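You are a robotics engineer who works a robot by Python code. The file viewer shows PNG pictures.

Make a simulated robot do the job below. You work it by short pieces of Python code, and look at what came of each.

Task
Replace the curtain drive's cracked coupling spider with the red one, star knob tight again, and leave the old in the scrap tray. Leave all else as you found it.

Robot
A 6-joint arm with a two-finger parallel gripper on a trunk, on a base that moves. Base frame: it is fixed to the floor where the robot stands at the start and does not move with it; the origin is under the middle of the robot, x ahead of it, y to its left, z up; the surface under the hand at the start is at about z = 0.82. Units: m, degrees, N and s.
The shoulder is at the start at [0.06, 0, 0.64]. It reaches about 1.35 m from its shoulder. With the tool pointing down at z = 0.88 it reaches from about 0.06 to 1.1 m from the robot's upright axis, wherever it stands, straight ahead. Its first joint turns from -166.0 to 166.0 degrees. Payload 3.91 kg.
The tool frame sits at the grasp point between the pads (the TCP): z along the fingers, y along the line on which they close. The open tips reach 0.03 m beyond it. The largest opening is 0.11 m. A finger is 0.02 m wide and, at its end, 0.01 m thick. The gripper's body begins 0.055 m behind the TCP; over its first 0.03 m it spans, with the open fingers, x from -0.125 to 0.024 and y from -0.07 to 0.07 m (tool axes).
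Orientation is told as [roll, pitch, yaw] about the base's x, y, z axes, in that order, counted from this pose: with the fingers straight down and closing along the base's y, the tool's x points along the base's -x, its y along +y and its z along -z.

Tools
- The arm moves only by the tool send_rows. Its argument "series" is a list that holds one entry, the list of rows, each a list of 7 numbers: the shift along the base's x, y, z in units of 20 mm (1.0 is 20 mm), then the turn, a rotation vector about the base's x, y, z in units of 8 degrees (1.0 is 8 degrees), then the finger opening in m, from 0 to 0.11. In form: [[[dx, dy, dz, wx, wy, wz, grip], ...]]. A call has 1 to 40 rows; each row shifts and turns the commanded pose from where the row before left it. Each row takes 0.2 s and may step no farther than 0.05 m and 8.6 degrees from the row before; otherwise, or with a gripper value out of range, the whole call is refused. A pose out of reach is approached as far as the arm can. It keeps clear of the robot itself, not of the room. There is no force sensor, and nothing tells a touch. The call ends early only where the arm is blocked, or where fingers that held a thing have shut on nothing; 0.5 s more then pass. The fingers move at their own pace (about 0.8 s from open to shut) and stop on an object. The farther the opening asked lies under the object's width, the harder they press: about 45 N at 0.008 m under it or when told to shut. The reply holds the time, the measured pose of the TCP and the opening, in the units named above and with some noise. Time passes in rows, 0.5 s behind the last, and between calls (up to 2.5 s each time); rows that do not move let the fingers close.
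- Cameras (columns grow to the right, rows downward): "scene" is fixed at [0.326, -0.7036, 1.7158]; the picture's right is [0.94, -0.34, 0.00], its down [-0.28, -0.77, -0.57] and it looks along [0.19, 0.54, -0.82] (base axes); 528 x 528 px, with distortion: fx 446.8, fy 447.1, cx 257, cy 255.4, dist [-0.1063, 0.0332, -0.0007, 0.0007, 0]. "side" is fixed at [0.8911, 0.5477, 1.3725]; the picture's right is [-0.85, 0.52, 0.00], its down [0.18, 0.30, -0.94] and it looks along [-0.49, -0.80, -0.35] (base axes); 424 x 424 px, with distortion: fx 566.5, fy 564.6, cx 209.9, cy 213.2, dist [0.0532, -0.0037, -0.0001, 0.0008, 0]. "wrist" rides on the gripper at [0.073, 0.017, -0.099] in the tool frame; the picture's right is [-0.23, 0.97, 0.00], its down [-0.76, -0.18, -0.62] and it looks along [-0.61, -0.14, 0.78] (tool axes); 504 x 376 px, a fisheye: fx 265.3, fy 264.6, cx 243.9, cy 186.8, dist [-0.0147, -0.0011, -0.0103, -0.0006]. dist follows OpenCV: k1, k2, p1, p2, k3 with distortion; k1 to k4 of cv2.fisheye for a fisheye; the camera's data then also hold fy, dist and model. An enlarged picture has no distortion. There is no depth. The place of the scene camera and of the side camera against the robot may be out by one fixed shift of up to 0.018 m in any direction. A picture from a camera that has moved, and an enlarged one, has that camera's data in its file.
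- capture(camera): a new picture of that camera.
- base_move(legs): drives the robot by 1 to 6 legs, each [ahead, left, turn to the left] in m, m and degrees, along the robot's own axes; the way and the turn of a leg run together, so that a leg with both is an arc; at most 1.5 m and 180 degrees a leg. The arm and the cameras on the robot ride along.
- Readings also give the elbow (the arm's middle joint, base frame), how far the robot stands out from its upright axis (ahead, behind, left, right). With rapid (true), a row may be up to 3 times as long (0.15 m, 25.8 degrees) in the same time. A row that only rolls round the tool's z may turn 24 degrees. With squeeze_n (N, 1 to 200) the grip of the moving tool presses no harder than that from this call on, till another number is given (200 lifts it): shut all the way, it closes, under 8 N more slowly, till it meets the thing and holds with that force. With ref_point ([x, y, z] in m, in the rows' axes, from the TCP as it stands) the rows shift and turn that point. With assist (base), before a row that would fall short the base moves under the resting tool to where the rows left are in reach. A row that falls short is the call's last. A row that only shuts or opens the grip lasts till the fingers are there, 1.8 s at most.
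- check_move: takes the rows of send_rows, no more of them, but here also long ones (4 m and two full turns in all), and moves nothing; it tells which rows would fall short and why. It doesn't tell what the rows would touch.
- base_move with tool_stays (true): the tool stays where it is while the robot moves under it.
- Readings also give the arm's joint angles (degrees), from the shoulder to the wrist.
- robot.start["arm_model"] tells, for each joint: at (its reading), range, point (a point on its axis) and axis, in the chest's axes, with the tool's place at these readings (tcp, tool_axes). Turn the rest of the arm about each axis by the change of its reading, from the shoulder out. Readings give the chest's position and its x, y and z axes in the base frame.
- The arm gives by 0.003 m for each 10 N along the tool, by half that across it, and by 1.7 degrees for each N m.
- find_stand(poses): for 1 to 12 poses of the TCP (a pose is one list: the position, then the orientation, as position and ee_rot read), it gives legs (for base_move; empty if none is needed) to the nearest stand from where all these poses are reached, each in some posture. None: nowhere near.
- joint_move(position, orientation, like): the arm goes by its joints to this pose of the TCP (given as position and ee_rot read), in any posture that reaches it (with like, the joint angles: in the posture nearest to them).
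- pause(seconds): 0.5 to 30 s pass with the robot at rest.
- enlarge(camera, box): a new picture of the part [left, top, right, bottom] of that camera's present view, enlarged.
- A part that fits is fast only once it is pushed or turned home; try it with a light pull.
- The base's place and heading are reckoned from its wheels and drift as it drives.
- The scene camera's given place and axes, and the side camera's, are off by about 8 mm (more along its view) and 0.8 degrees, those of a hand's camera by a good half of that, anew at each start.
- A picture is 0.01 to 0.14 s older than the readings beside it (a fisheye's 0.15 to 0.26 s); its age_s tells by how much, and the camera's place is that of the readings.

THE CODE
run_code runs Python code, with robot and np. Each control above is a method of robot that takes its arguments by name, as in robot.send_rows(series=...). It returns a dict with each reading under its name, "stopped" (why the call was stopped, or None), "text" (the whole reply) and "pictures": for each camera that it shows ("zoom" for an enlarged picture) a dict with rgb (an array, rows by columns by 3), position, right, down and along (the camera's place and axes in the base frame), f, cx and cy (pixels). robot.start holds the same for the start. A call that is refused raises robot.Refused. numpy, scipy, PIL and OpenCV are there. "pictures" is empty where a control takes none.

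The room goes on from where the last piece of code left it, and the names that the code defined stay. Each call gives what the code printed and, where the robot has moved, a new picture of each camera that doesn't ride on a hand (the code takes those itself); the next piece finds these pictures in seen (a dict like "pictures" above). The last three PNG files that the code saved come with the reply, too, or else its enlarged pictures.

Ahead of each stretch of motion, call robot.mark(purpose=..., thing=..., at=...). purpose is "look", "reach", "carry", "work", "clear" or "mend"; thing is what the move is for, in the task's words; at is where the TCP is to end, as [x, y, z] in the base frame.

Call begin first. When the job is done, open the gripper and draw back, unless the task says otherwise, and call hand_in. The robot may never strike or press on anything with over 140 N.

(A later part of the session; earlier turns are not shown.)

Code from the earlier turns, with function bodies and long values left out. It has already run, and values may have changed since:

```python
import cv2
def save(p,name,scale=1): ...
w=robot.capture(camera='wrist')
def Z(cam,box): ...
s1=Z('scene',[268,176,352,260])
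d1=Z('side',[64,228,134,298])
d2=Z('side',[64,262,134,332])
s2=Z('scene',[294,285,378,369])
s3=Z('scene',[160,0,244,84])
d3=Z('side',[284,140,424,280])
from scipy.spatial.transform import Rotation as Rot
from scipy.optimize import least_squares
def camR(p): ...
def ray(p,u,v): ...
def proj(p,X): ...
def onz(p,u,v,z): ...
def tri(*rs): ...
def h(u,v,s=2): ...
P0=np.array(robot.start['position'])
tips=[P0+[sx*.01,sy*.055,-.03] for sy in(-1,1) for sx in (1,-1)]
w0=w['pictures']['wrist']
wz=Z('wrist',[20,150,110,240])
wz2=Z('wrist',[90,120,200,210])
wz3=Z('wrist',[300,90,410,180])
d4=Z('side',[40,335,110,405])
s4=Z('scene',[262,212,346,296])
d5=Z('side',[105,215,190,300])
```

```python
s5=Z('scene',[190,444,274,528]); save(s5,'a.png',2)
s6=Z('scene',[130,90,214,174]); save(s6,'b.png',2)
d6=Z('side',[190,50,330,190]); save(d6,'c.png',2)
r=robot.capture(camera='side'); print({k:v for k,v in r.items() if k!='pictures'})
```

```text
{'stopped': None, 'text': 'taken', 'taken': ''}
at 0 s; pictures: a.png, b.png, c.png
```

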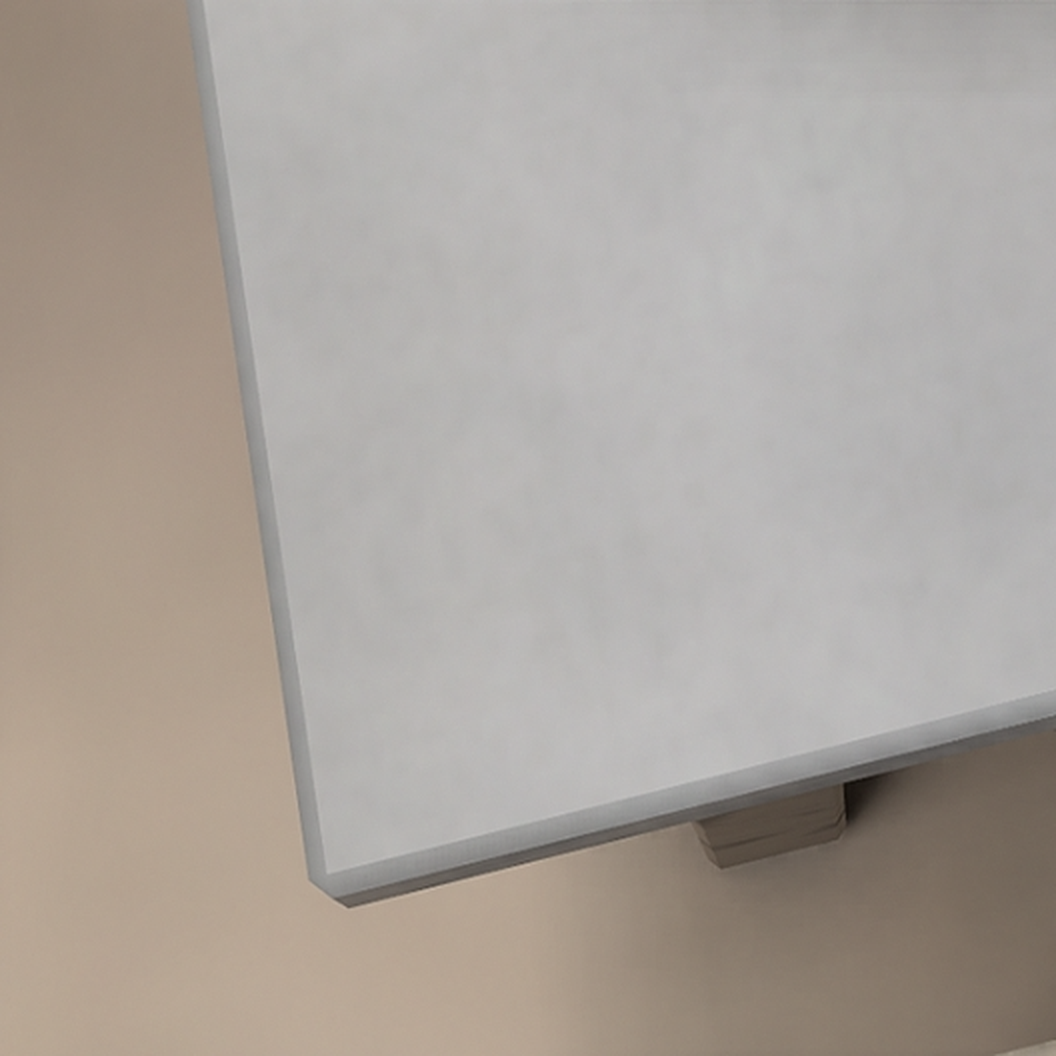

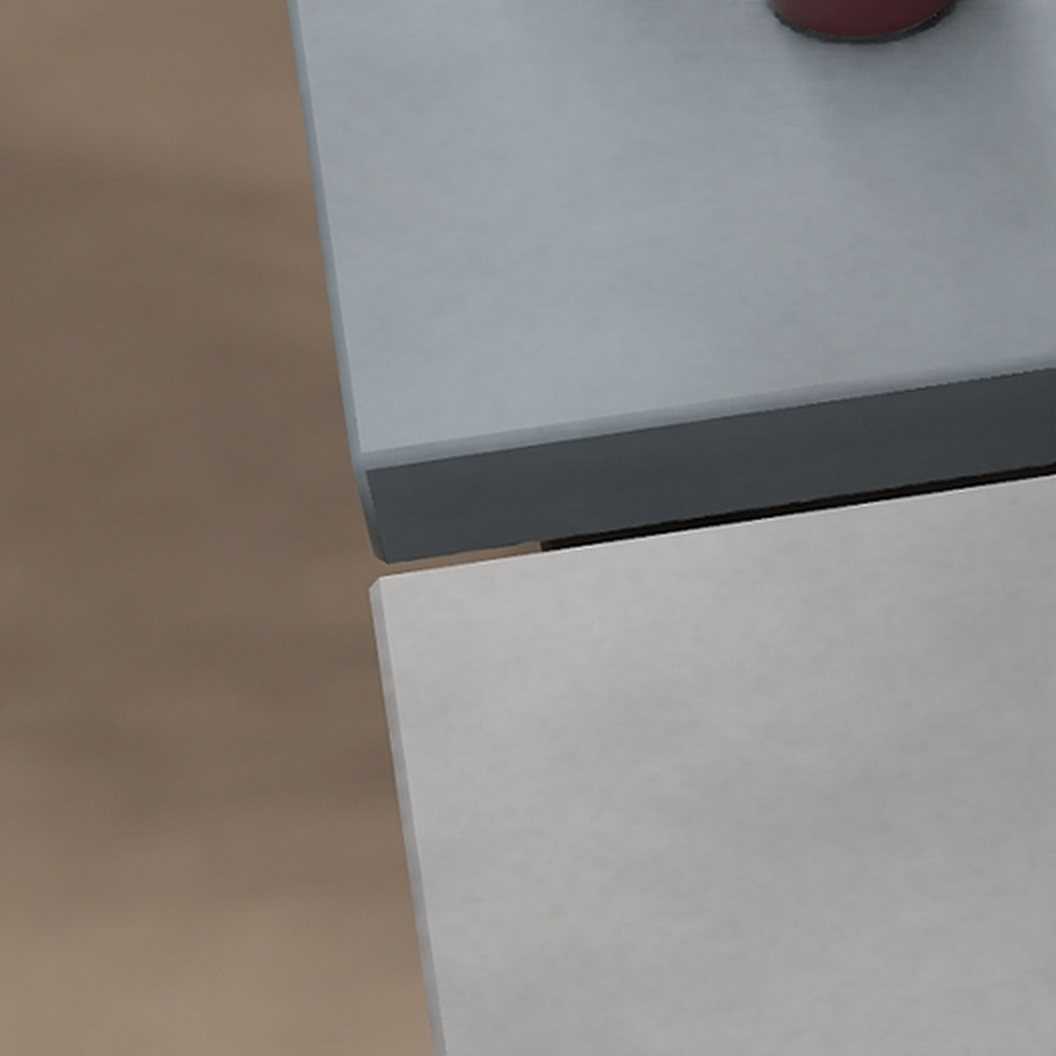

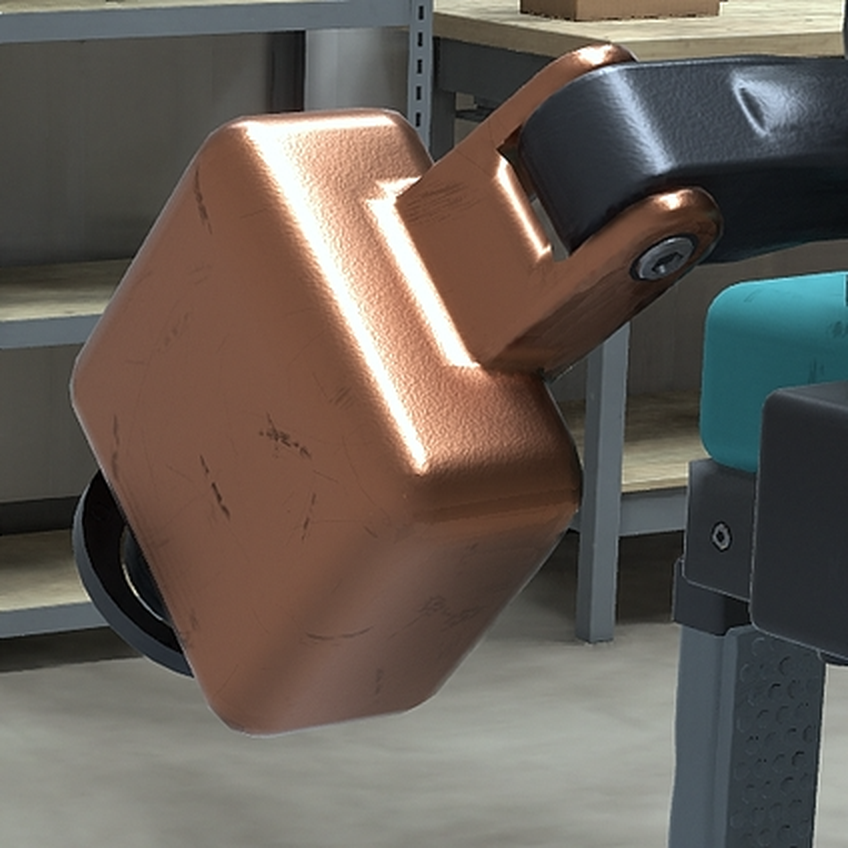

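```python
R0=np.diag([-1.,1,-1])
def toolR(e): return Rot.from_euler('xyz',e,degrees=True).as_matrix()@R0
def pose(r): return (np.array(r['position'],float),toolR(r['ee_rot']),float(r['gripper_width']))
OBS=[]  # (cam,pic,u,v,landmark,sigma)
def ob(cam,p,u,v,L,sig=1.0,s=2): 
    q={k:v_ for k,v_ in p.items() if k!='rgb'}
    OBS.append((cam,q,*h(u,v,s),L,sig))
POSES={'0':pose(robot.start)}
# tip landmark: ('tip',poseid,sx,sy) in TOOL axes
ob('scene',s1,541,243,'knob');ob('side',d1,412,167,'knob');ob('wrist',wz,407,735,'knob',1.5)
ob('scene',s2,531,510,'red');ob('side',d2,94,449,'red');ob('wrist',wz,284,359,'red')
ob('scene',s4,138,270,'b-+');ob('wrist',wz,952,80,'b-+');ob('wrist',wz2,172,268,'b-+')
ob('scene',s4,307,835,'b--');ob('wrist',wz,539,121,'b--')
ob('scene',s4,923,715,'b+-');ob('side',d4,260,104,'b+-')
ob('side',d4,456,677,'b++')
ob('scene',s5,327,873,'tc');ob('side',d5,695,124,'tc')
ob('scene',s6,381,577,'tc2')
ob('side',d3,148,511,('tip','0',-1,-1));ob('side',d3,234,490,('tip','0',1,-1));ob('side',d3,653,757,('tip','0',-1,1))
ob('scene',s3,326,567,('tip','0',1,1),1.5)
ob('wrist',wz2,640,655,('tip','0',-1,-1),1.5);ob('wrist',wz2,526,450,('tip','0',1,-1),1.5)
ob('wrist',wz3,268,655,('tip','0',-1,1),2);ob('wrist',wz3,266,416,('tip','0',1,1),1.5)
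CI={'scene':0,'side':1,'wrist':2}
CAL=np.zeros(20); CAL[18:20]=[.03,.01]
def corr(cam,p,cal=None):
    c=(CAL if cal is None else cal)[6*CI[cam]:6*CI[cam]+6]
    R=camR(p); U,_,Vt=np.linalg.svd(R); R=U@Vt
    q=dict(p); q['position']=np.array(p['position'])+R.T@c[:3]
    R2=Rot.from_rotvec(c[3:]).as_matrix()@R
    q['right'],q['down'],q['along']=R2
    return q
LM={}
def BA(verbose=True):
    global CAL
    names=sorted({o[4] for o in OBS if isinstance(o[4],str)})
    x0=[CAL]
    for n in names:
        if n in LM: x0.append(LM[n]);continue
        rs=[ray(corr(o[0],o[1]),o[2],o[3]) for o in OBS if o[4]==n]
        x0.append(tri(*rs)[0] if len(rs)>1 else rs[0][0]+rs[0][1]*(0.83-rs[0][0][2])/rs[0][1][2])
    x0=np.concatenate(x0)
    def res(x):
        cal=x[:20];L={n:x[20+3*i:23+3*i] for i,n in enumerate(names)}
        out=[]
        for cam,p,u,v,l,sig in OBS:
            if isinstance(l,str): X=L[l]
            else:
                P,R,g=POSES[l[1]]; X=P+R@np.array([l[2]*cal[19],l[3]*g/2,cal[18]])
            out+=list((proj(corr(cam,p,cal),X)[0]-[u,v])/sig)
        for i,(st,sr) in enumerate([(.012,.8),(.012,.8),(.004,.45)]):
            out+=list(cal[6*i:6*i+3]/st)+list(cal[6*i+3:6*i+6]/np.radians(sr))
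        out+=[(cal[18]-.03)/.001,(cal[19]-.01)/.001]
        zs=[L[n][2] for n in ('b-+','b--','b+-','b++')]; out+=[(z-np.mean(zs))/.0002 for z in zs]
        out+=[(L['tc'][2]-L['tc2'][2])/.0005]
        out+=list(((L['b-+']+L['b+-']-L['b--']-L['b++'])/.0003)[:2])
        return np.array(out)
    s=least_squares(res,x0,x_scale=.001)
    CAL=s.x[:20]; cov=np.linalg.inv(s.jac.T@s.jac); sd=np.sqrt(np.diag(cov))
    for i,n in enumerate(names): LM[n]=s.x[20+3*i:23+3*i]
    if verbose:
        print('cost',s.cost)
        for i in range(3): print(list(CI)[i],CAL[6*i:6*i+3],np.degrees(CAL[6*i+3:6*i+6]))
        print('tip',CAL[18:],sd[18:20])
        for i,n in enumerate(names): print(n,LM[n],sd[20+3*i:23+3*i])
        for i,o in enumerate(OBS):
            e=s.fun[2*i:2*i+2]
            if np.abs(e).max()>1.5: print('  res',o[0],o[4],e*o[5])
BA()
S1=corr('scene',s1);D1=corr('side',d1);WZ=corr('wrist',wz)
kz=LM['knob'][2]
for p,pts in ((S1,[(519,176),(608,196),(633,266),(567,309),(476,291),(452,222)]),(D1,[(386,122),(500,130),(533,176),(440,214),(318,210),(291,165)])):
    X=np.array([onz(p,*h(*q),kz) for q in pts]);c=X.mean(0);d=X-c
    print(c,np.degrees(np.arctan2(d[:,1],d[:,0]))%60,np.hypot(d[:,0],d[:,1]))
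```

```text
cost 18.763768088010035
scene [ 0.0187 -0.0044  0.0305] [ 1.2567  0.2815 -0.1972]
side [-0.0011  0.0143  0.011 ] [0.1055 0.2802 0.0797]
wrist [ 0.0046 -0.002   0.004 ] [ 0.3982 -0.0799  0.0392]
tip [0.0294 0.0098] [0.001  0.0001]
b++ [ 0.7083 -0.1215  0.8381] [0.0016 0.0018 0.0021]
b+- [ 0.6921 -0.2484  0.8382] [0.0016 0.0023 0.0022]
b-+ [ 0.5952 -0.1072  0.8382] [0.0014 0.0016 0.0021]
b-- [ 0.5789 -0.2339  0.8382] [0.0015 0.0021 0.0022]
knob [ 0.6437 -0.1772  1.0314] [0.001  0.0018 0.0015]
red [ 0.6337 -0.3774  0.8403] [0.0017 0.0027 0.0024]
tc [ 0.2907 -0.6258  0.8244] [0.003  0.0036 0.0039]
tc2 [0.4168 0.343  0.8244] [0.0018 0.004  0.004 ]
  res wrist knob [-3.0926  1.6059]
[ 0.6437 -0.1775  1.0314] [21.4123 21.769  21.0341 22.3036 21.926  22.565 ] [0.0143 0.0147 0.0146 0.0138 0.0147 0.0146]
[ 0.6438 -0.1774  1.0314] [20.9046 23.2428 21.0768 22.6823 22.9277 24.2326] [0.0153 0.0144 0.0149 0.0143 0.0148 0.0146]
at 0 s; pictures: none, as the robot has not moved
```

```python
AX=LM['knob'][:2].copy()
def sil(p,u,v):
    o,d=ray(p,*h(u,v)); t=((AX-o[:2])@d[:2])/(d[:2]@d[:2]); X=o+t*d
    return round(float(np.linalg.norm(X[:2]-AX)),4),round(float(X[2]),4)
def oncyl(p,u,v,r,ax=None):
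    ax=AX if ax is None else ax
    o,d=ray(p,*h(u,v)); a=d[:2]@d[:2]; b=2*(o[:2]-ax)@d[:2]; c=(o[:2]-ax)@(o[:2]-ax)-r*r
    t=(-b-np.sqrt(max(b*b-4*a*c,0)))/2/a; X=o+t*d
    return round(float(np.degrees(np.arctan2(X[1]-ax[1],X[0]-ax[0]))),1),round(float(X[2]),4)
D2=corr('side',d2)
print('knob boss',sil(D1,319,380),sil(D1,536,370))
print('hub boss',sil(D1,251,400),sil(D1,608,385))
print('sprocket',sil(D1,55,560),sil(D1,815,485))
print('hub low',sil(D2,246,520),sil(D2,686,500))
print('knob boss bottom',oncyl(D1,430,438,.013),'hub top',oncyl(D1,430,468,.0215),'boss bottom',oncyl(D1,440,604,.0215))
print('lobe bottom',oncyl(D1,447,333,.0205),'lobe top',oncyl(D1,443,241,.0205))
print('sprocket',oncyl(D1,396,702,.046),oncyl(D1,396,747,.046))
print('upper hub bottom',oncyl(D2,430,378,.027),'low jaw top',oncyl(D2,400,388,.027),'low hub top',oncyl(D2,400,498,.027),'low hub bottom',oncyl(D2,470,646,.027))
print('spider arms',[oncyl(D2,*q,.028) for q in [(257,352),(290,480),(470,380),(480,494),(546,365),(548,480),(682,282),(688,385)]])
print('jaw',[oncyl(D2,*q,.0268) for q in [(327,450),(464,450),(551,410),(654,370)]])
print('scene arms',[oncyl(S1,*q,.029) for q in [(512,690),(572,690),(540,703),(365,640)]])
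S2=corr('scene',s2)
rz=LM['red'][2]
X=np.array([onz(S2,*h(*q),rz) for q in [(457,374),(617,394),(696,531),(608,656),(438,638),(367,492)]]);c=X.mean(0);d=X-c
print('red',c,np.degrees(np.arctan2(d[:,1],d[:,0]))%60,np.hypot(d[:,0],d[:,1]))
sc=corr('scene',robot.start['pictures']['scene'])
print({k:v for k,v in robot.start['pictures']['scene'].items() if k!='rgb'})
print('tray',[onz(sc,*q,.824+.04) for q in [(246,340),(311,339),(317,428),(246,429)]])
print('table',[onz(sc,*q,.824) for q in [(378,104),(527,400),(527,432)]])
```

```text
knob boss (0.0128, 1.0053) (0.0127, 1.0041)
hub boss (0.0209, 1.0037) (0.0211, 1.0015)
sprocket (0.0452, 0.9861) (0.045, 0.9867)
hub low (0.0268, 0.9328) (0.0264, 0.9292)
knob boss bottom (69.5, 1.0025) hub top (69.5, 1.0026) boss bottom (69.4, 0.9849)
lobe bottom (78.1, 1.0191) lobe top (79.0, 1.0308)
sprocket (63.1, 0.985) (62.6, 0.9792)
upper hub bottom (64.0, 0.9635) low jaw top (56.4, 0.9622) low hub top (54.1, 0.9474) low hub bottom (68.8, 0.9271)
spider arms [(15.0, 0.9633), (23.7, 0.9476), (73.7, 0.9633), (74.0, 0.948), (92.5, 0.9633), (90.9, 0.9481), (149.1, 0.9619), (148.4, 0.948)]
jaw [(34.6, 0.9525), (71.0, 0.9535), (94.0, 0.9565), (130.7, 0.9545)]
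scene arms [(-108.7, 0.9531), (-87.7, 0.9502), (-98.6, 0.9488), (-162.6, 0.9518)]
red [ 0.6336 -0.3778  0.8403] [31.3679 32.6086 33.2245 32.0089 32.2864 32.0633] [0.0276 0.0277 0.0276 0.0277 0.0285 0.0274]
{'position': array([ 0.326 , -0.7036,  1.7158]), 'right': array([ 0.9411, -0.338 ,  0.    ]), 'down': array([-0.2773, -0.7721, -0.5718]), 'along': array([ 0.1933,  0.5381, -0.8204]), 'f': 446.8, 'cx': 257.0, 'cy': 255.4, 'fy': 447.1, 'dist': array([-0.1063,  0.0332, -0.0007,  0.0007,  0.    ]), 'model': 'radial', 'age_s': 0.082}
tray [array([ 0.4436, -0.352 ,  0.864 ]), array([ 0.5659, -0.3942,  0.864 ]), array([ 0.5078, -0.5569,  0.864 ]), array([ 0.3873, -0.5148,  0.864 ])]
table [array([1.0806, 0.2548, 0.824 ]), array([ 0.929 , -0.6533,  0.824 ]), array([ 0.8902, -0.7047,  0.824 ])]
at 0 s; pictures: none, as the robot has not moved
```

```python
CMD={'p':np.array([0.52,0.19,1.1714]),'yaw':0.0,'g':0.11}
LAST=robot.start
def show(r):
    print({k:r[k] for k in ('t','position','ee_rot','gripper_width','joint angles','stopped')},'CMD',CMD)
def send(rows,**kw):
    global LAST
    rows=[[float(x) for x in r] for r in rows]
    r=robot.send_rows(series=[rows],**kw)
    a=np.array(rows); CMD['p']=CMD['p']+a[:,:3].sum(0)*.02; CMD['yaw']+=a[:,5].sum()*8; CMD['g']=a[-1,6]
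    LAST=r; show(r)
    if r['stopped']: print(r['text'])
    return r
def path(wps,g=None,vmax=.04,wmax=8.3,acc=.012,wacc=3.,blend=.03,gfrac=(0.,.6),vend=None):
    """wps: list of (x,y,z,yaw). Rounded corners, eased speed. returns rows"""
    Q=np.array([list(CMD['p'])+[CMD['yaw']]]+[list(w_) for w_ in wps],float)
    k=vmax/wmax; W=np.array([1,1,1,k])
    pts=[Q[0]]
    for i in range(1,len(Q)-1):
        la=np.linalg.norm((Q[i]-Q[i-1])[:3]);lb=np.linalg.norm((Q[i+1]-Q[i])[:3])
        b=blend[i-1] if hasattr(blend,'__len__') else blend
        A=Q[i]+(Q[i-1]-Q[i])*min(b/la,1. if i==1 else .5);B=Q[i]+(Q[i+1]-Q[i])*min(b/lb,1. if i==len(Q)-2 else .5)
        for t in np.linspace(0,1,30): pts.append((1-t)**2*A+2*t*(1-t)*Q[i]+t*t*B)
    pts.append(Q[-1]);pts=np.array(pts)
    d=np.diff(pts,axis=0); ds=np.maximum(np.linalg.norm(d[:,:3],axis=1),np.abs(d[:,3])*k)+1e-12
    s=np.r_[0,np.cumsum(ds)];L=s[-1]
    for n in range(1,200):
        i=np.arange(n); v=np.minimum(np.minimum((i+.6)*acc,(n-i-.4)*(vend or acc)),vmax)
        if v.sum()>=L: break
    ss=np.r_[0,np.cumsum(v*L/v.sum())]
    R_=np.stack([np.interp(ss,s,pts[:,j]) for j in range(4)],1); D=np.diff(R_,axis=0)
    g=CMD['g'] if g is None else g
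    return [[*(D[i,:3]/.02),0,0,D[i,3]/8,(g if (i+1)/n>gfrac[0] else CMD['g'])] for i in range(n)]
tgt=[AX[0],AX[1],1.078]
rows=path([(AX[0],AX[1],1.13,-158),(*tgt,-158)],g=.06,blend=.05,gfrac=(.3,1))
print(len(rows)); print(robot.check_move(series=[rows])['text'])
robot.mark(purpose='reach',thing='star knob',at=[float(AX[0]),float(AX[1]),1.042])
r=send(rows)
POSES['1']=pose(r)
def box(cam,X,half):
    base=robot.start['pictures'][cam] if cam!='wrist' else robot.capture(camera='wrist')['pictures']['wrist']
    u,v=proj(corr(cam,base),X)[0]; H,W_=base['rgb'].shape[:2]
    u=int(np.clip(u,half,W_-half));v=int(np.clip(v,half,H-half))
    return [u-half,v-half,u+half,v+half]
def ZA(cam,X,half): return Z(cam,box(cam,X,half))
s7=ZA('scene',[*AX,1.045],42);d7=ZA('side',[*AX,1.045],40);w7=ZA('wrist',[*AX,1.04],75)
save(s7,'a.png',2);save(d7,'b.png',2);save(w7,'c.png',2)
def tipp(pid):
    P,R,g=POSES[pid]; return {(sx,sy):P+R@np.array([sx*CAL[19],sy*g/2,CAL[18]]) for sx in(-1,1) for sy in (-1,1)}
for cam,p in (('scene',s7),('side',d7),('wrist',w7)):
    print(cam,{k:(proj(corr(cam,p),X)[0]*2+.5).round() for k,X in tipp('1').items()},'knob',proj(corr(cam,p),LM['knob'])[0]*2+.5)
```

```text
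23
every row is in reach
{'t': 5.9, 'position': [0.6435, -0.1776, 1.0812], 'ee_rot': [0.1, -0.1, -157.9], 'gripper_width': 0.0594, 'joint angles': [17.0, 1.3, 0.0, 87.6, 0.0, 91.0, 140.8], 'stopped': None} CMD {'p': array([ 0.6437, -0.1772,  1.078 ]), 'yaw': np.float64(-158.0), 'g': np.float64(0.06)}
scene {(-1, -1): array([359., 434.]), (-1, 1): array([636., 650.]), (1, -1): array([448., 372.]), (1, 1): array([725., 584.])} knob [528.1229 593.9704]
side {(-1, -1): array([635., 407.]), (-1, 1): array([330., 307.]), (1, -1): array([525., 453.]), (1, 1): array([220., 350.])} knob [434.8298 518.6638]
wrist {(-1, -1): array([245., 762.]), (-1, 1): array([865., 643.]), (1, -1): array([168., 585.]), (1, 1): array([839., 444.])} knob [521.5838 508.2358]
at 6 s; pictures: scene, side, a.png, b.png, c.png
```

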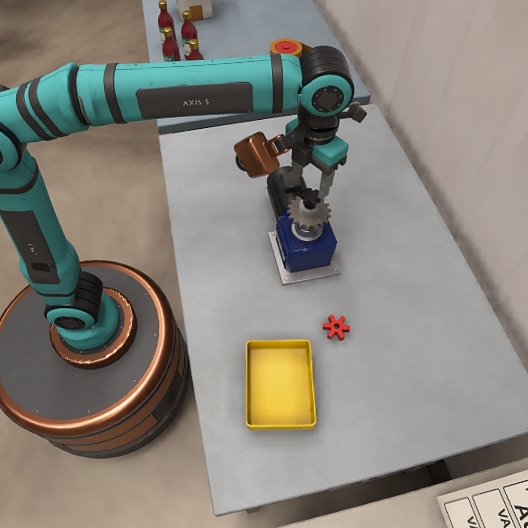

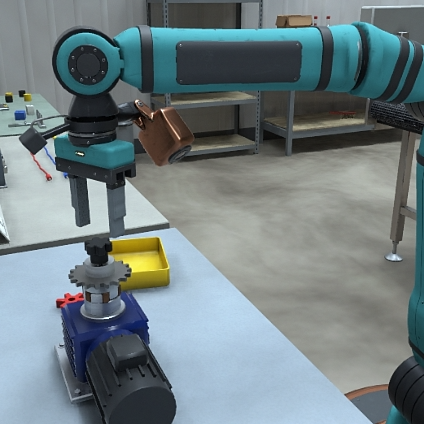

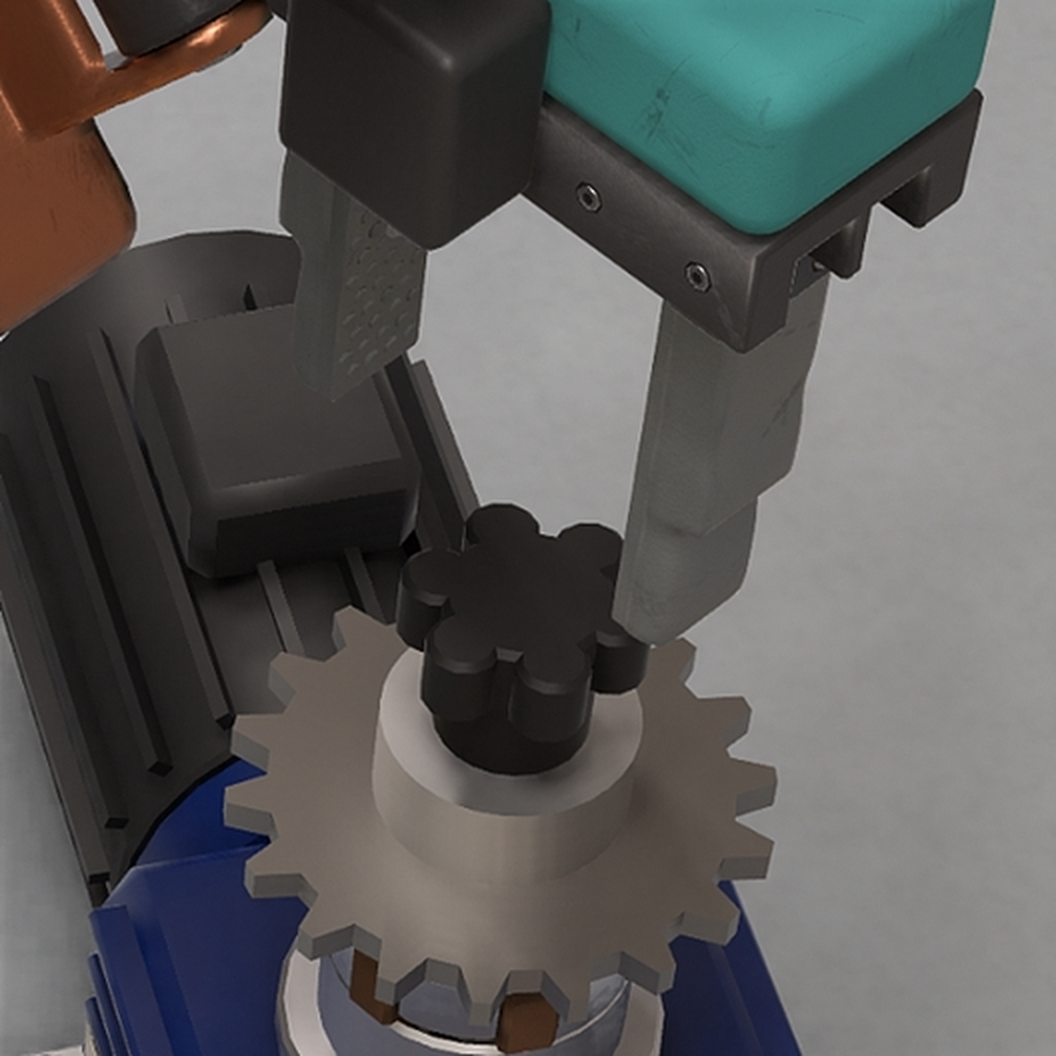

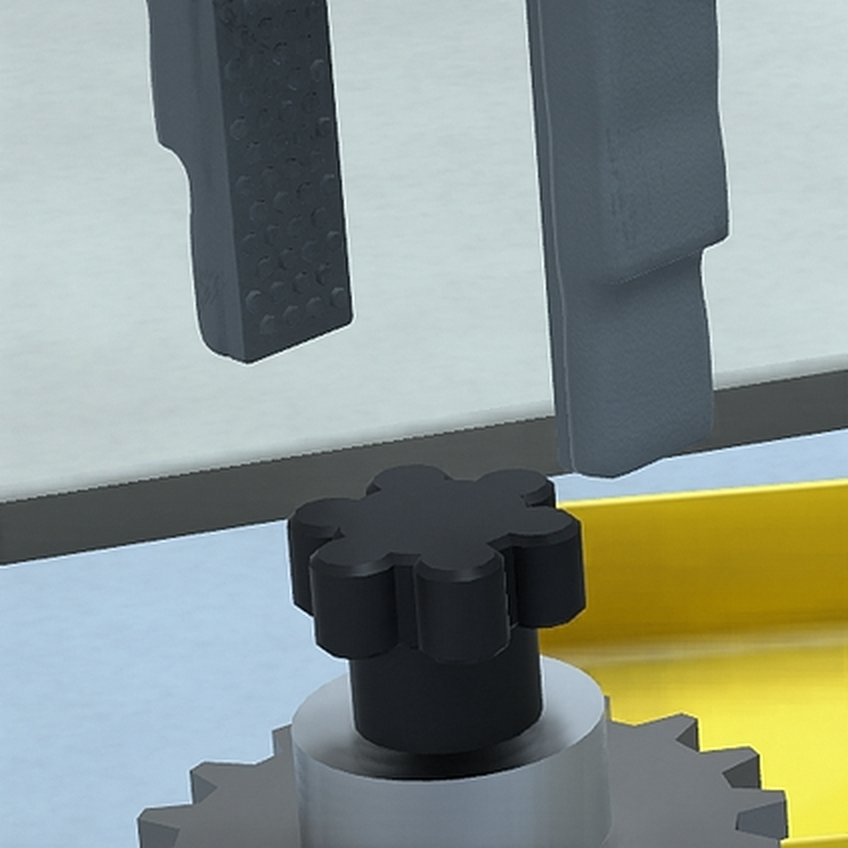

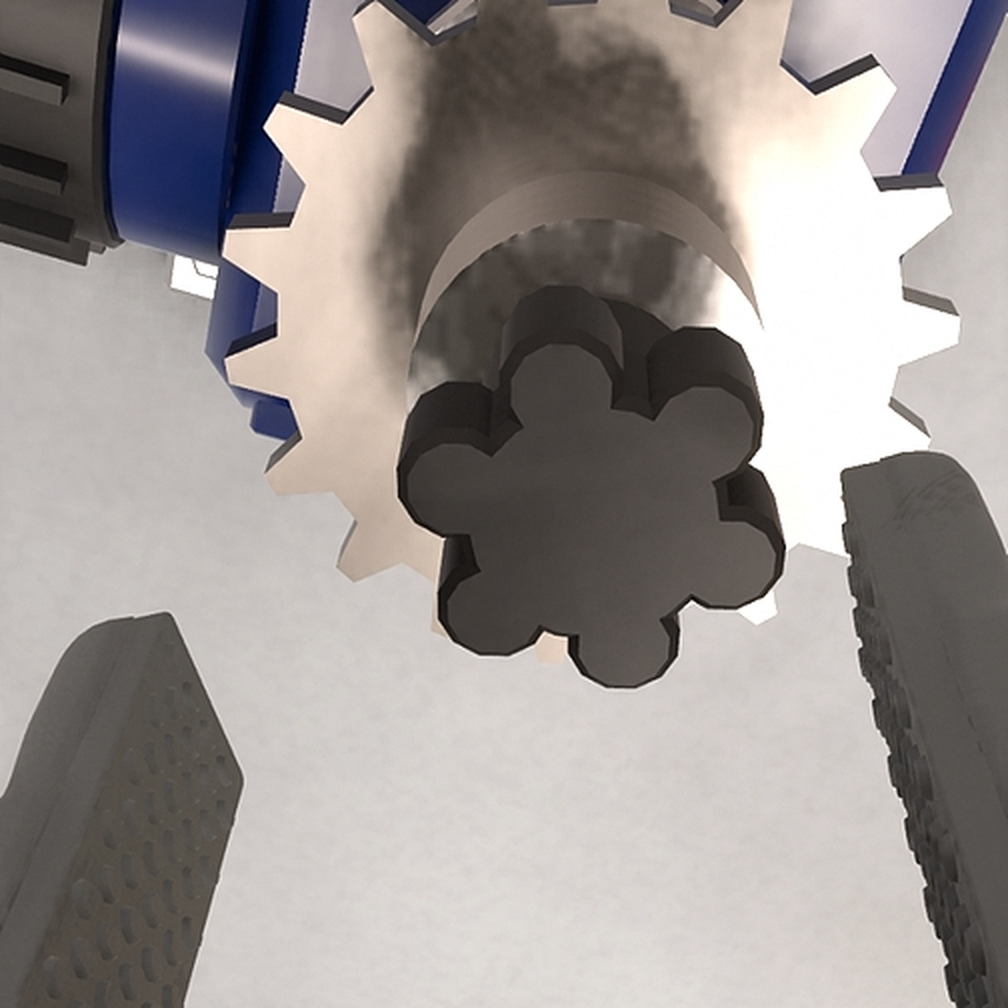

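```python
print({k:v for k,v in w7.items() if k!='rgb'})
for i in range(4):
    p=robot.capture(camera='wrist')['pictures']['wrist']; print(p['position'],p['right'],p['down'],p['along'],p['age_s'])
print(r['text'])
for pid,p in (('0',w0),('1',p)):
    P,R,g=POSES[pid]; print(R.T@(p['position']-P), camR(p)@R)
s7=ZA('scene',[*AX,1.045],42);d7=ZA('side',[*AX,1.045],40);w7=ZA('wrist',[*AX,1.04],75)
save(p,'a.png',2);save(d7,'b.png',2);save(w7,'c.png',2); wf1=p
```

```text
{'position': array([ 0.7155, -0.1658,  1.1802]), 'right': array([ 0.1577, -0.9875, -0.0013]), 'down': array([-0.7711, -0.124 ,  0.6245]), 'along': array([-0.6168, -0.0975, -0.781 ]), 'f': 791.4, 'cx': 283.7, 'cy': 430.8, 'age_s': 0.214}
[ 0.7155 -0.1658  1.1802] [ 0.1577 -0.9875 -0.0013] [-0.7711 -0.124   0.6245] [-0.6168 -0.0975 -0.781 ] 0.214
[ 0.7155 -0.1658  1.1802] [ 0.1577 -0.9875 -0.0013] [-0.7711 -0.124   0.6245] [-0.6168 -0.0975 -0.781 ] 0.214
[ 0.7155 -0.1658  1.1802] [ 0.1577 -0.9875 -0.0013] [-0.7711 -0.124   0.6245] [-0.6168 -0.0975 -0.781 ] 0.214
[ 0.7155 -0.1658  1.1802] [ 0.1577 -0.9875 -0.0013] [-0.7711 -0.124   0.6245] [-0.6168 -0.0975 -0.781 ] 0.214
t: 5.9
position: [0.6435, -0.1776, 1.0812]
ee_rot: [0.1, -0.1, -157.9]
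gripper_width: 0.0594
joint angles: [17.0, 1.3, 0.0, 87.6, 0.0, 91.0, 140.8]
elbow: [0.1186, -0.0194, 1.2321]
joints allow a turn about the tool's z of: [30.0, -310.0]
robot x, y, heading: [-0.0024, 0.0006, 0.0]
stands out: [0.742, 0.305, 0.305, 0.305]
chest position: [0.0617, -0.0, 0.6396]
chest axes: [[1.0, 0.0, -0.0031], [0.0, 1.0, 0.0006], [0.0031, -0.0006, 1.0]]
[ 0.0735  0.0167 -0.0999] [[-0.2269  0.974   0.0013]
 [-0.7629 -0.1769 -0.6219]
 [-0.6055 -0.142   0.7831]]
[ 0.071   0.0163 -0.0991] [[-0.2254  0.9743  0.0034]
 [-0.7622 -0.1741 -0.6235]
 [-0.6068 -0.1431  0.7818]]
at 6 s; pictures: a.png, b.png, c.png
```

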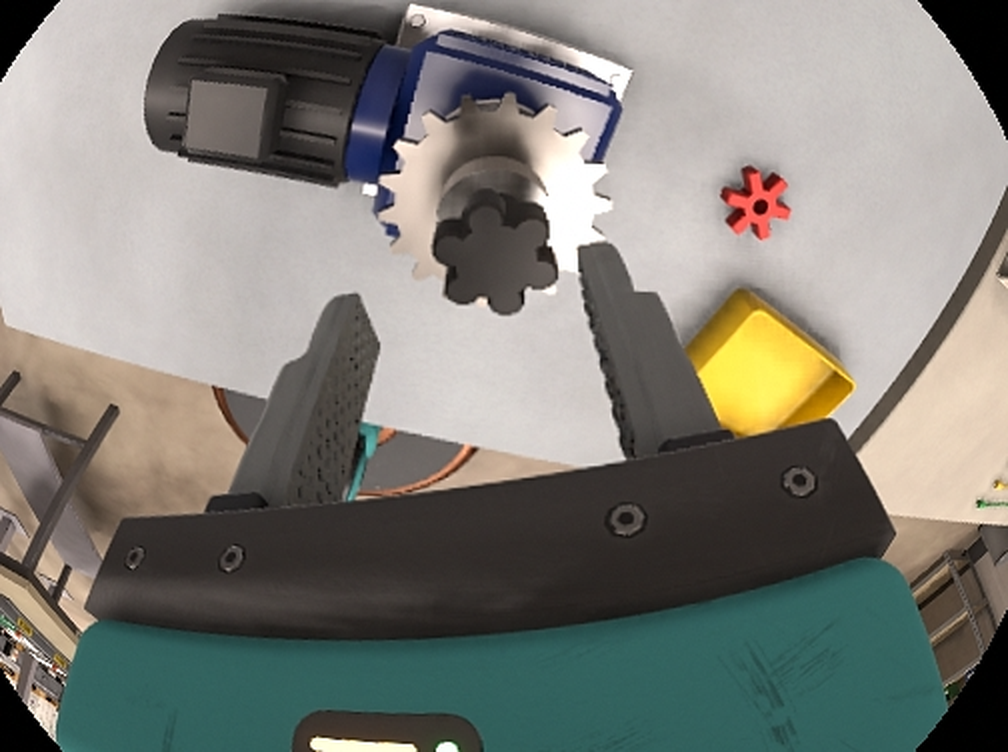

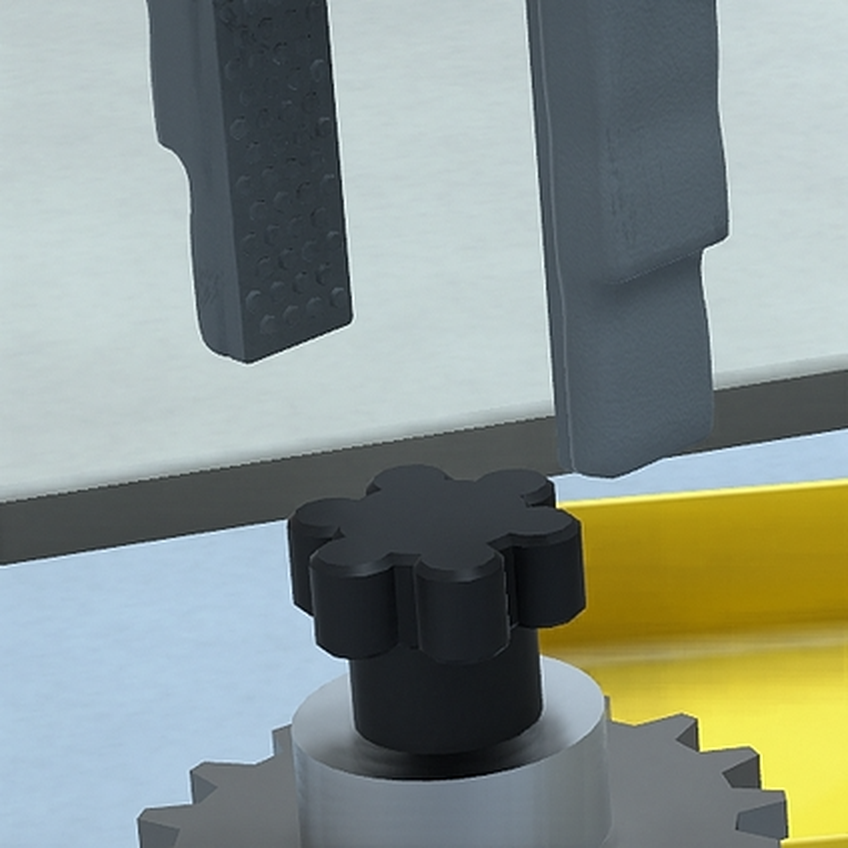

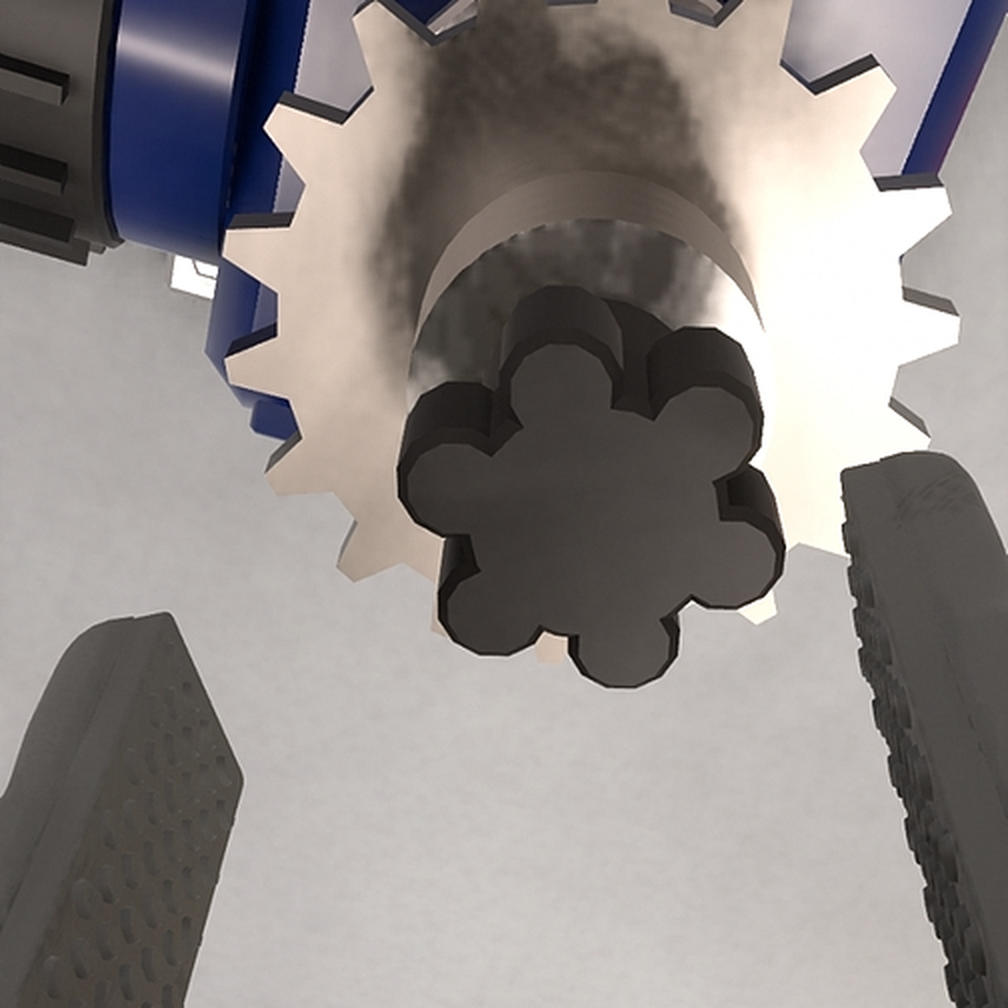

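```python
w8=Z('wrist',[336,60,420,144]);w9=Z('wrist',[190,0,330,70]);d8=Z('side',[50,130,140,220])
save(w8,'a.png',2);save(w9,'b.png',2);save(d8,'c.png',2)
```

```text
at 6 s; pictures: a.png, b.png, c.png
```

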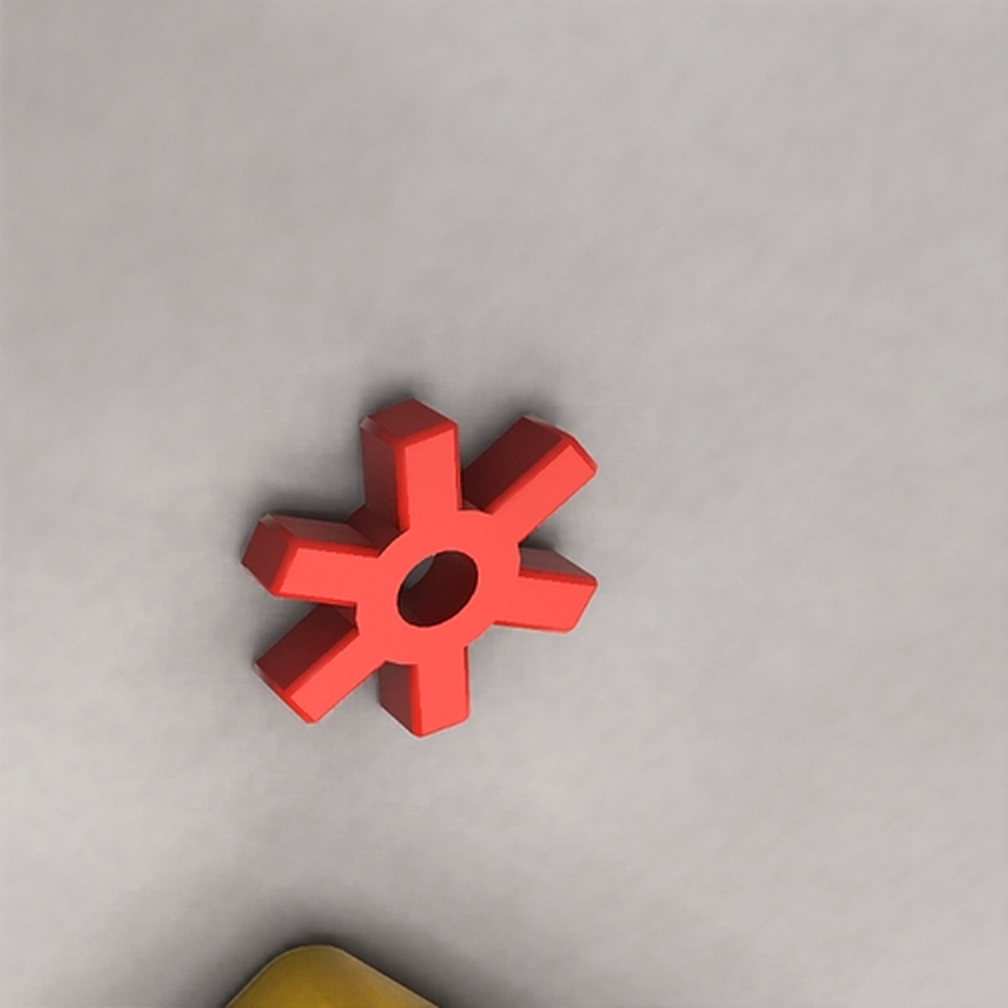

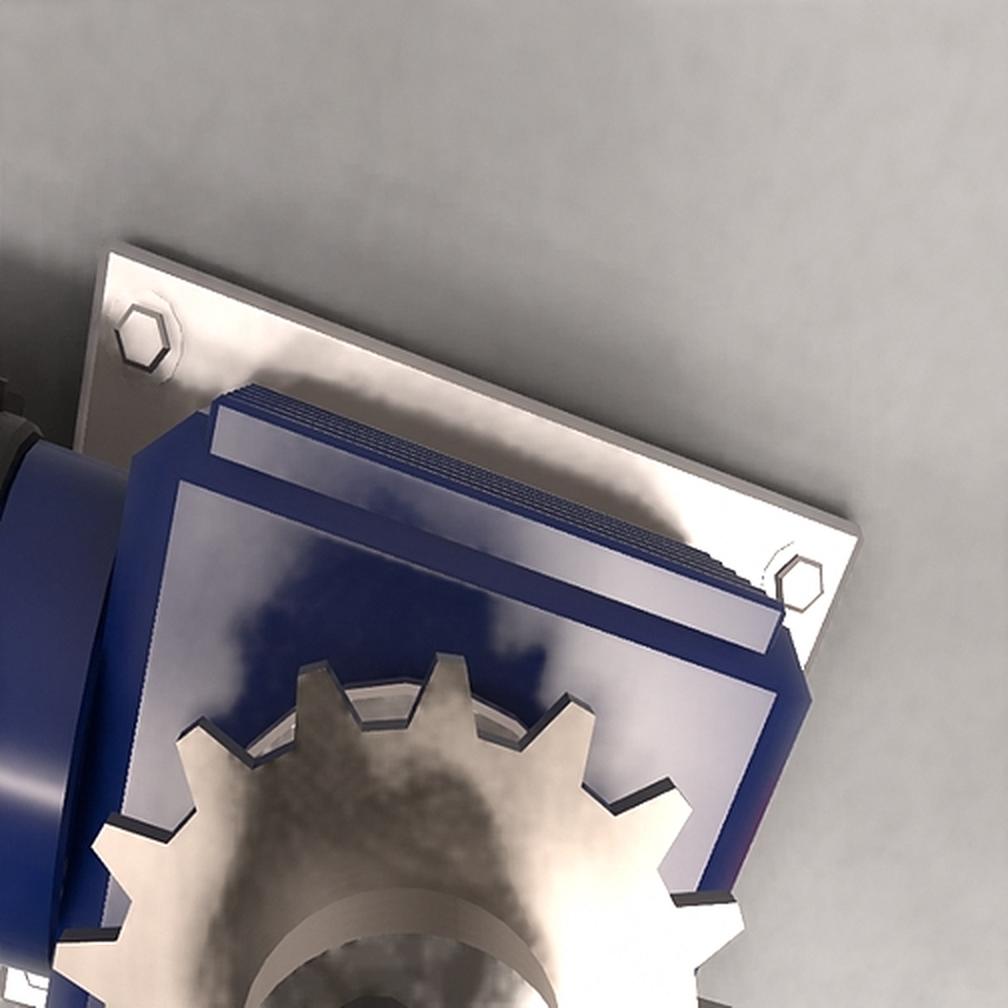

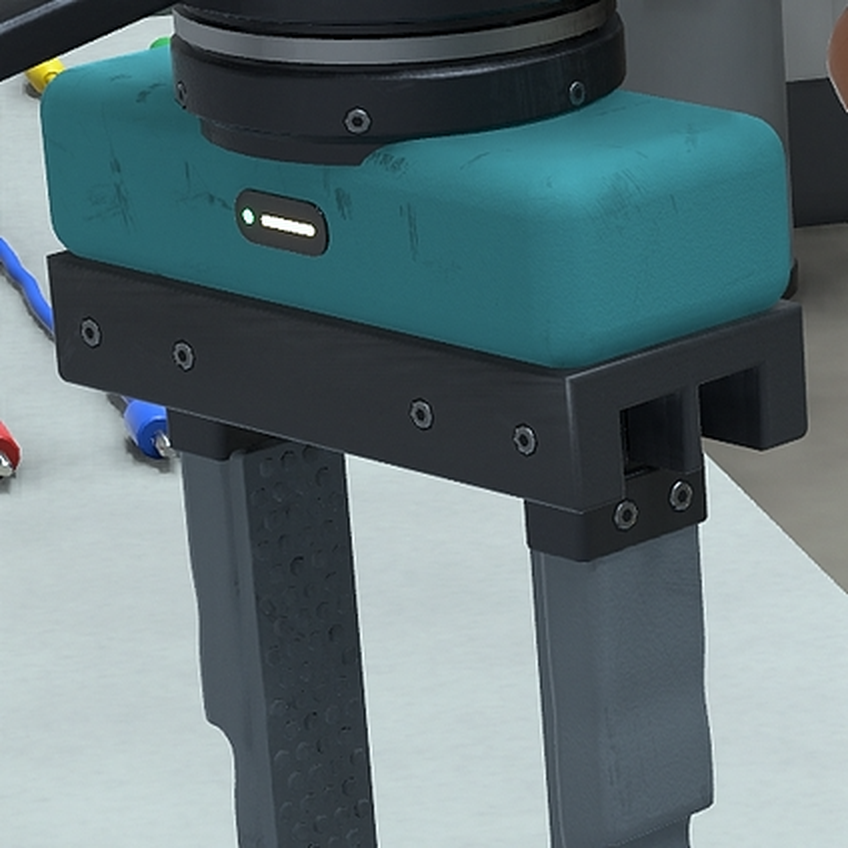

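```python
# new BA: tool poses free, wrist camera fixed in tool
OB=[]
def ob(cam,p,u,v,L,pid=None,sig=1.0,s=2):
    q={k:v_ for k,v_ in p.items() if k!='rgb'}
    OB.append((cam,q,*h(u,v,s),L,pid,sig))
for cam,q,u,v,L,sig in OBS:
    OB.append((cam,q,u,v,L if isinstance(L,str) else ('tip',L[2],L[3]),'0',sig))
for (u,v),k in zip([(134,557),(231,558),(626,519),(799,481)],[-2,-1,1,2]): ob('wrist',w0,u,v,('scr',1,k),'0',.7)
ob('side',d3,490,91,('scr',-1,1),'0');ob('side',d3,601,125,('scr',-1,2),'0');ob('side',d6,721,537,('scr',-1,-2),'0')
for (u,v),k in zip([(182,97),(211,157),(283,303),(315,365)],[2,1,-1,-2]): ob('scene',s3,u,v,('scr',1,k),'0')
ob('scene',s7,588,197,('scr',-1,1),'1');ob('scene',s7,697,276,('scr',-1,2),'1')
for (u,v),k in zip([(90,332),(183,355),(421,414),(525,439)],[2,1,-1,-2]): ob('side',d8,u,v,('scr',1,k),'1')
ob('side',d7,247,364,('tip',1,1),'1');ob('side',d7,353,322,('tip',-1,1),'1');ob('side',d7,558,468,('tip',1,-1),'1')
ob('scene',s7,333,404,('tip',-1,-1),'1',1.5);ob('scene',s7,418,341,('tip',1,-1),'1',1.5);ob('scene',s7,613,621,('tip',-1,1),'1',1.5)
ob('wrist',w7,171,610,('tip',1,-1),'1',1.5);ob('wrist',w7,245,781,('tip',-1,-1),'1',1.5);ob('wrist',w7,840,469,('tip',1,1),'1',1.5)
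ob('wrist',w7,594,527,'knob','1',1.5);ob('wrist',w8,437,589,'red','1');ob('wrist',w9,142,337,'b++','1');ob('wrist',w9,802,584,'b+-','1')
MP=np.array([.073,.017,-.099]); MR=np.array([[-.2262,.9741,.001],[-.7625,-.1755,-.6227],[-.606,-.1425,.7825]]);U,_,Vt=np.linalg.svd(MR);MR=U@Vt
CAL=np.r_[CAL[:20],.021,.033,.06,-.065]
PD={}
def tpose(pid,pd=None):
    P,R,g=POSES[pid]; d=(PD if pd is None else pd).get(pid,np.zeros(7))
    return P+d[:3],Rot.from_rotvec(d[3:6]).as_matrix()@R,g+d[6]
def cam_(cam,p,T=None,cal=None):
    if cam=='wrist':
        p=dict(p);P,R=T[:2];p['position']=P+R@MP;p['right'],p['down'],p['along']=MR@R.T
    return corr(cam,p,cal)
def tl(l,g,cal):
    if l[0]=='tip': return np.array([l[1]*cal[19],l[2]*g/2,cal[18]])
    return np.array([l[1]*cal[20],np.sign(l[2])*cal[20+abs(l[2])],cal[23]])
def BA(verbose=True):
    global CAL
    names=sorted({o[4] for o in OB if isinstance(o[4],str)}); pids=sorted({o[5] for o in OB if o[5]})
    x0=[CAL]
    for n in names:
        if n in LM: x0.append(LM[n]);continue
        x0.append(tri(*[ray(cam_(o[0],o[1],tpose(o[5]) if o[5] else None),o[2],o[3]) for o in OB if o[4]==n])[0])
    x0+= [PD.get(p,np.zeros(7)) for p in pids]
    x0=np.concatenate(x0); n0=24;n1=24+3*len(names)
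    def res(x):
        cal=x[:24];L={n:x[n0+3*i:n0+3+3*i] for i,n in enumerate(names)};pd={p:x[n1+7*i:n1+7*i+7] for i,p in enumerate(pids)}
        T={p:tpose(p,pd) for p in pids}; out=[];cache={}
        for cam,p,u,v,l,pid,sig in OB:
            X=L[l] if isinstance(l,str) else T[pid][0]+T[pid][1]@tl(l,T[pid][2],cal)
            key=(cam,pid if cam=='wrist' else None)
            if key not in cache:
                c=cam_(cam,p,T.get(pid),cal); cache[key]={k:c[k] for k in('position','right','down','along')}
            out+=list((proj({**p,**cache[key]},X)[0]-[u,v])/sig)
        for i,(st,sr) in enumerate([(.015,.8),(.015,.8),(.004,.45)]):
            out+=list(cal[6*i:6*i+3]/st)+list(cal[6*i+3:6*i+6]/np.radians(sr))
        out+=[(cal[18]-.03)/.0002,(cal[19]-.01)/.001]
        zs=[L[n][2] for n in ('b-+','b--','b+-','b++')]; out+=[(z-np.mean(zs))/.0002 for z in zs]
        out+=[(L['tc'][2]-L['tc2'][2])/.0005]
        out+=list(((L['b-+']+L['b+-']-L['b--']-L['b++'])/.0003)[:2])
        out+=list((((L['b-+']+L['b+-']+L['b--']+L['b++'])/4-L['knob'])/.0004)[:2])
        for p in pids: out+=list(pd[p][:3]/.001)+list(pd[p][3:6]/np.radians(.25))+[pd[p][6]/.0005]
        return np.array(out)
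    s=least_squares(res,x0,x_scale=.001)
    CAL=s.x[:24]; cov=np.linalg.inv(s.jac.T@s.jac); sd=np.sqrt(np.diag(cov))
    for i,n in enumerate(names): LM[n]=s.x[n0+3*i:n0+3+3*i]
    for i,p in enumerate(pids): PD[p]=s.x[n1+7*i:n1+7*i+7]
    if verbose:
        print('cost',s.cost)
        for i in range(3): print(list(CI)[i],CAL[6*i:6*i+3],np.degrees(CAL[6*i+3:6*i+6]))
        print('tool',CAL[18:])
        for i,n in enumerate(names): print(n,LM[n],sd[n0+3*i:n0+3+3*i])
        for p in pids: print('pose',p,PD[p][:3],np.degrees(PD[p][3:6]),round(PD[p][6],4))
        for i,o in enumerate(OB):
            e=s.fun[2*i:2*i+2]
            if np.abs(e).max()>1.5: print('  res',o[0],o[4],o[5],e*o[6])
BA()
T=tpose('1');print('knob - tcp',LM['knob']-T[0],'in tool',T[1].T@(LM['knob']-T[0]))
W7=cam_('wrist',w7,T)
X=np.array([onz(W7,*h(*q),LM['knob'][2]) for q in [(561,393),(704,434),(723,560),(623,648),(497,613),(459,488)]]);c=X.mean(0);d=X-c
print(c,np.degrees(np.arctan2(d[:,1],d[:,0]))%60,np.hypot(d[:,0],d[:,1]))
```

```text
cost 28.118073571632593
scene [0.0185 0.0039 0.021 ] [ 1.099   0.1676 -0.3212]
side [-0.0049  0.013   0.0061] [0.1507 0.1395 0.0076]
wrist [ 0.0043 -0.0018  0.0025] [ 0.3154 -0.0298 -0.0084]
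tool [ 0.03    0.0098  0.0237  0.0251  0.0456 -0.0635]
b++ [ 0.7102 -0.1267  0.8348] [0.001  0.001  0.0012]
b+- [ 0.6934 -0.2548  0.8349] [0.0011 0.0012 0.0012]
b-+ [ 0.596  -0.1117  0.8348] [0.0009 0.0009 0.0012]
b-- [ 0.5791 -0.2397  0.8348] [0.0011 0.0011 0.0012]
knob [ 0.6445 -0.1831  1.03  ] [0.0009 0.0009 0.0009]
red [ 0.6341 -0.3848  0.8369] [0.0013 0.0014 0.0014]
tc [ 0.2872 -0.6344  0.8208] [0.0022 0.0022 0.0022]
tc2 [0.4174 0.3445 0.8208] [0.0015 0.0032 0.0023]
pose 0 [ 0.0005 -0.0012  0.0005] [ 0.014  -0.0497 -0.152 ] 0.0008
pose 1 [-0.0006  0.0012 -0.0004] [ 0.0668 -0.0153  0.1626] 0.001
  res wrist knob 0 [-4.2561  1.5215]
  res wrist ('tip', -1, 1) 0 [-0.3623 -4.0752]
knob - tcp [ 0.0017 -0.0068 -0.0508] in tool [-0.001   0.0068  0.0508]
[ 0.6445 -0.1831  1.03  ] [22.6438 22.2422 23.2454 21.8711 23.7917 21.9984] [0.0144 0.0145 0.0138 0.0147 0.0143 0.0142]
at 6 s; pictures: none, as the robot has not moved
```

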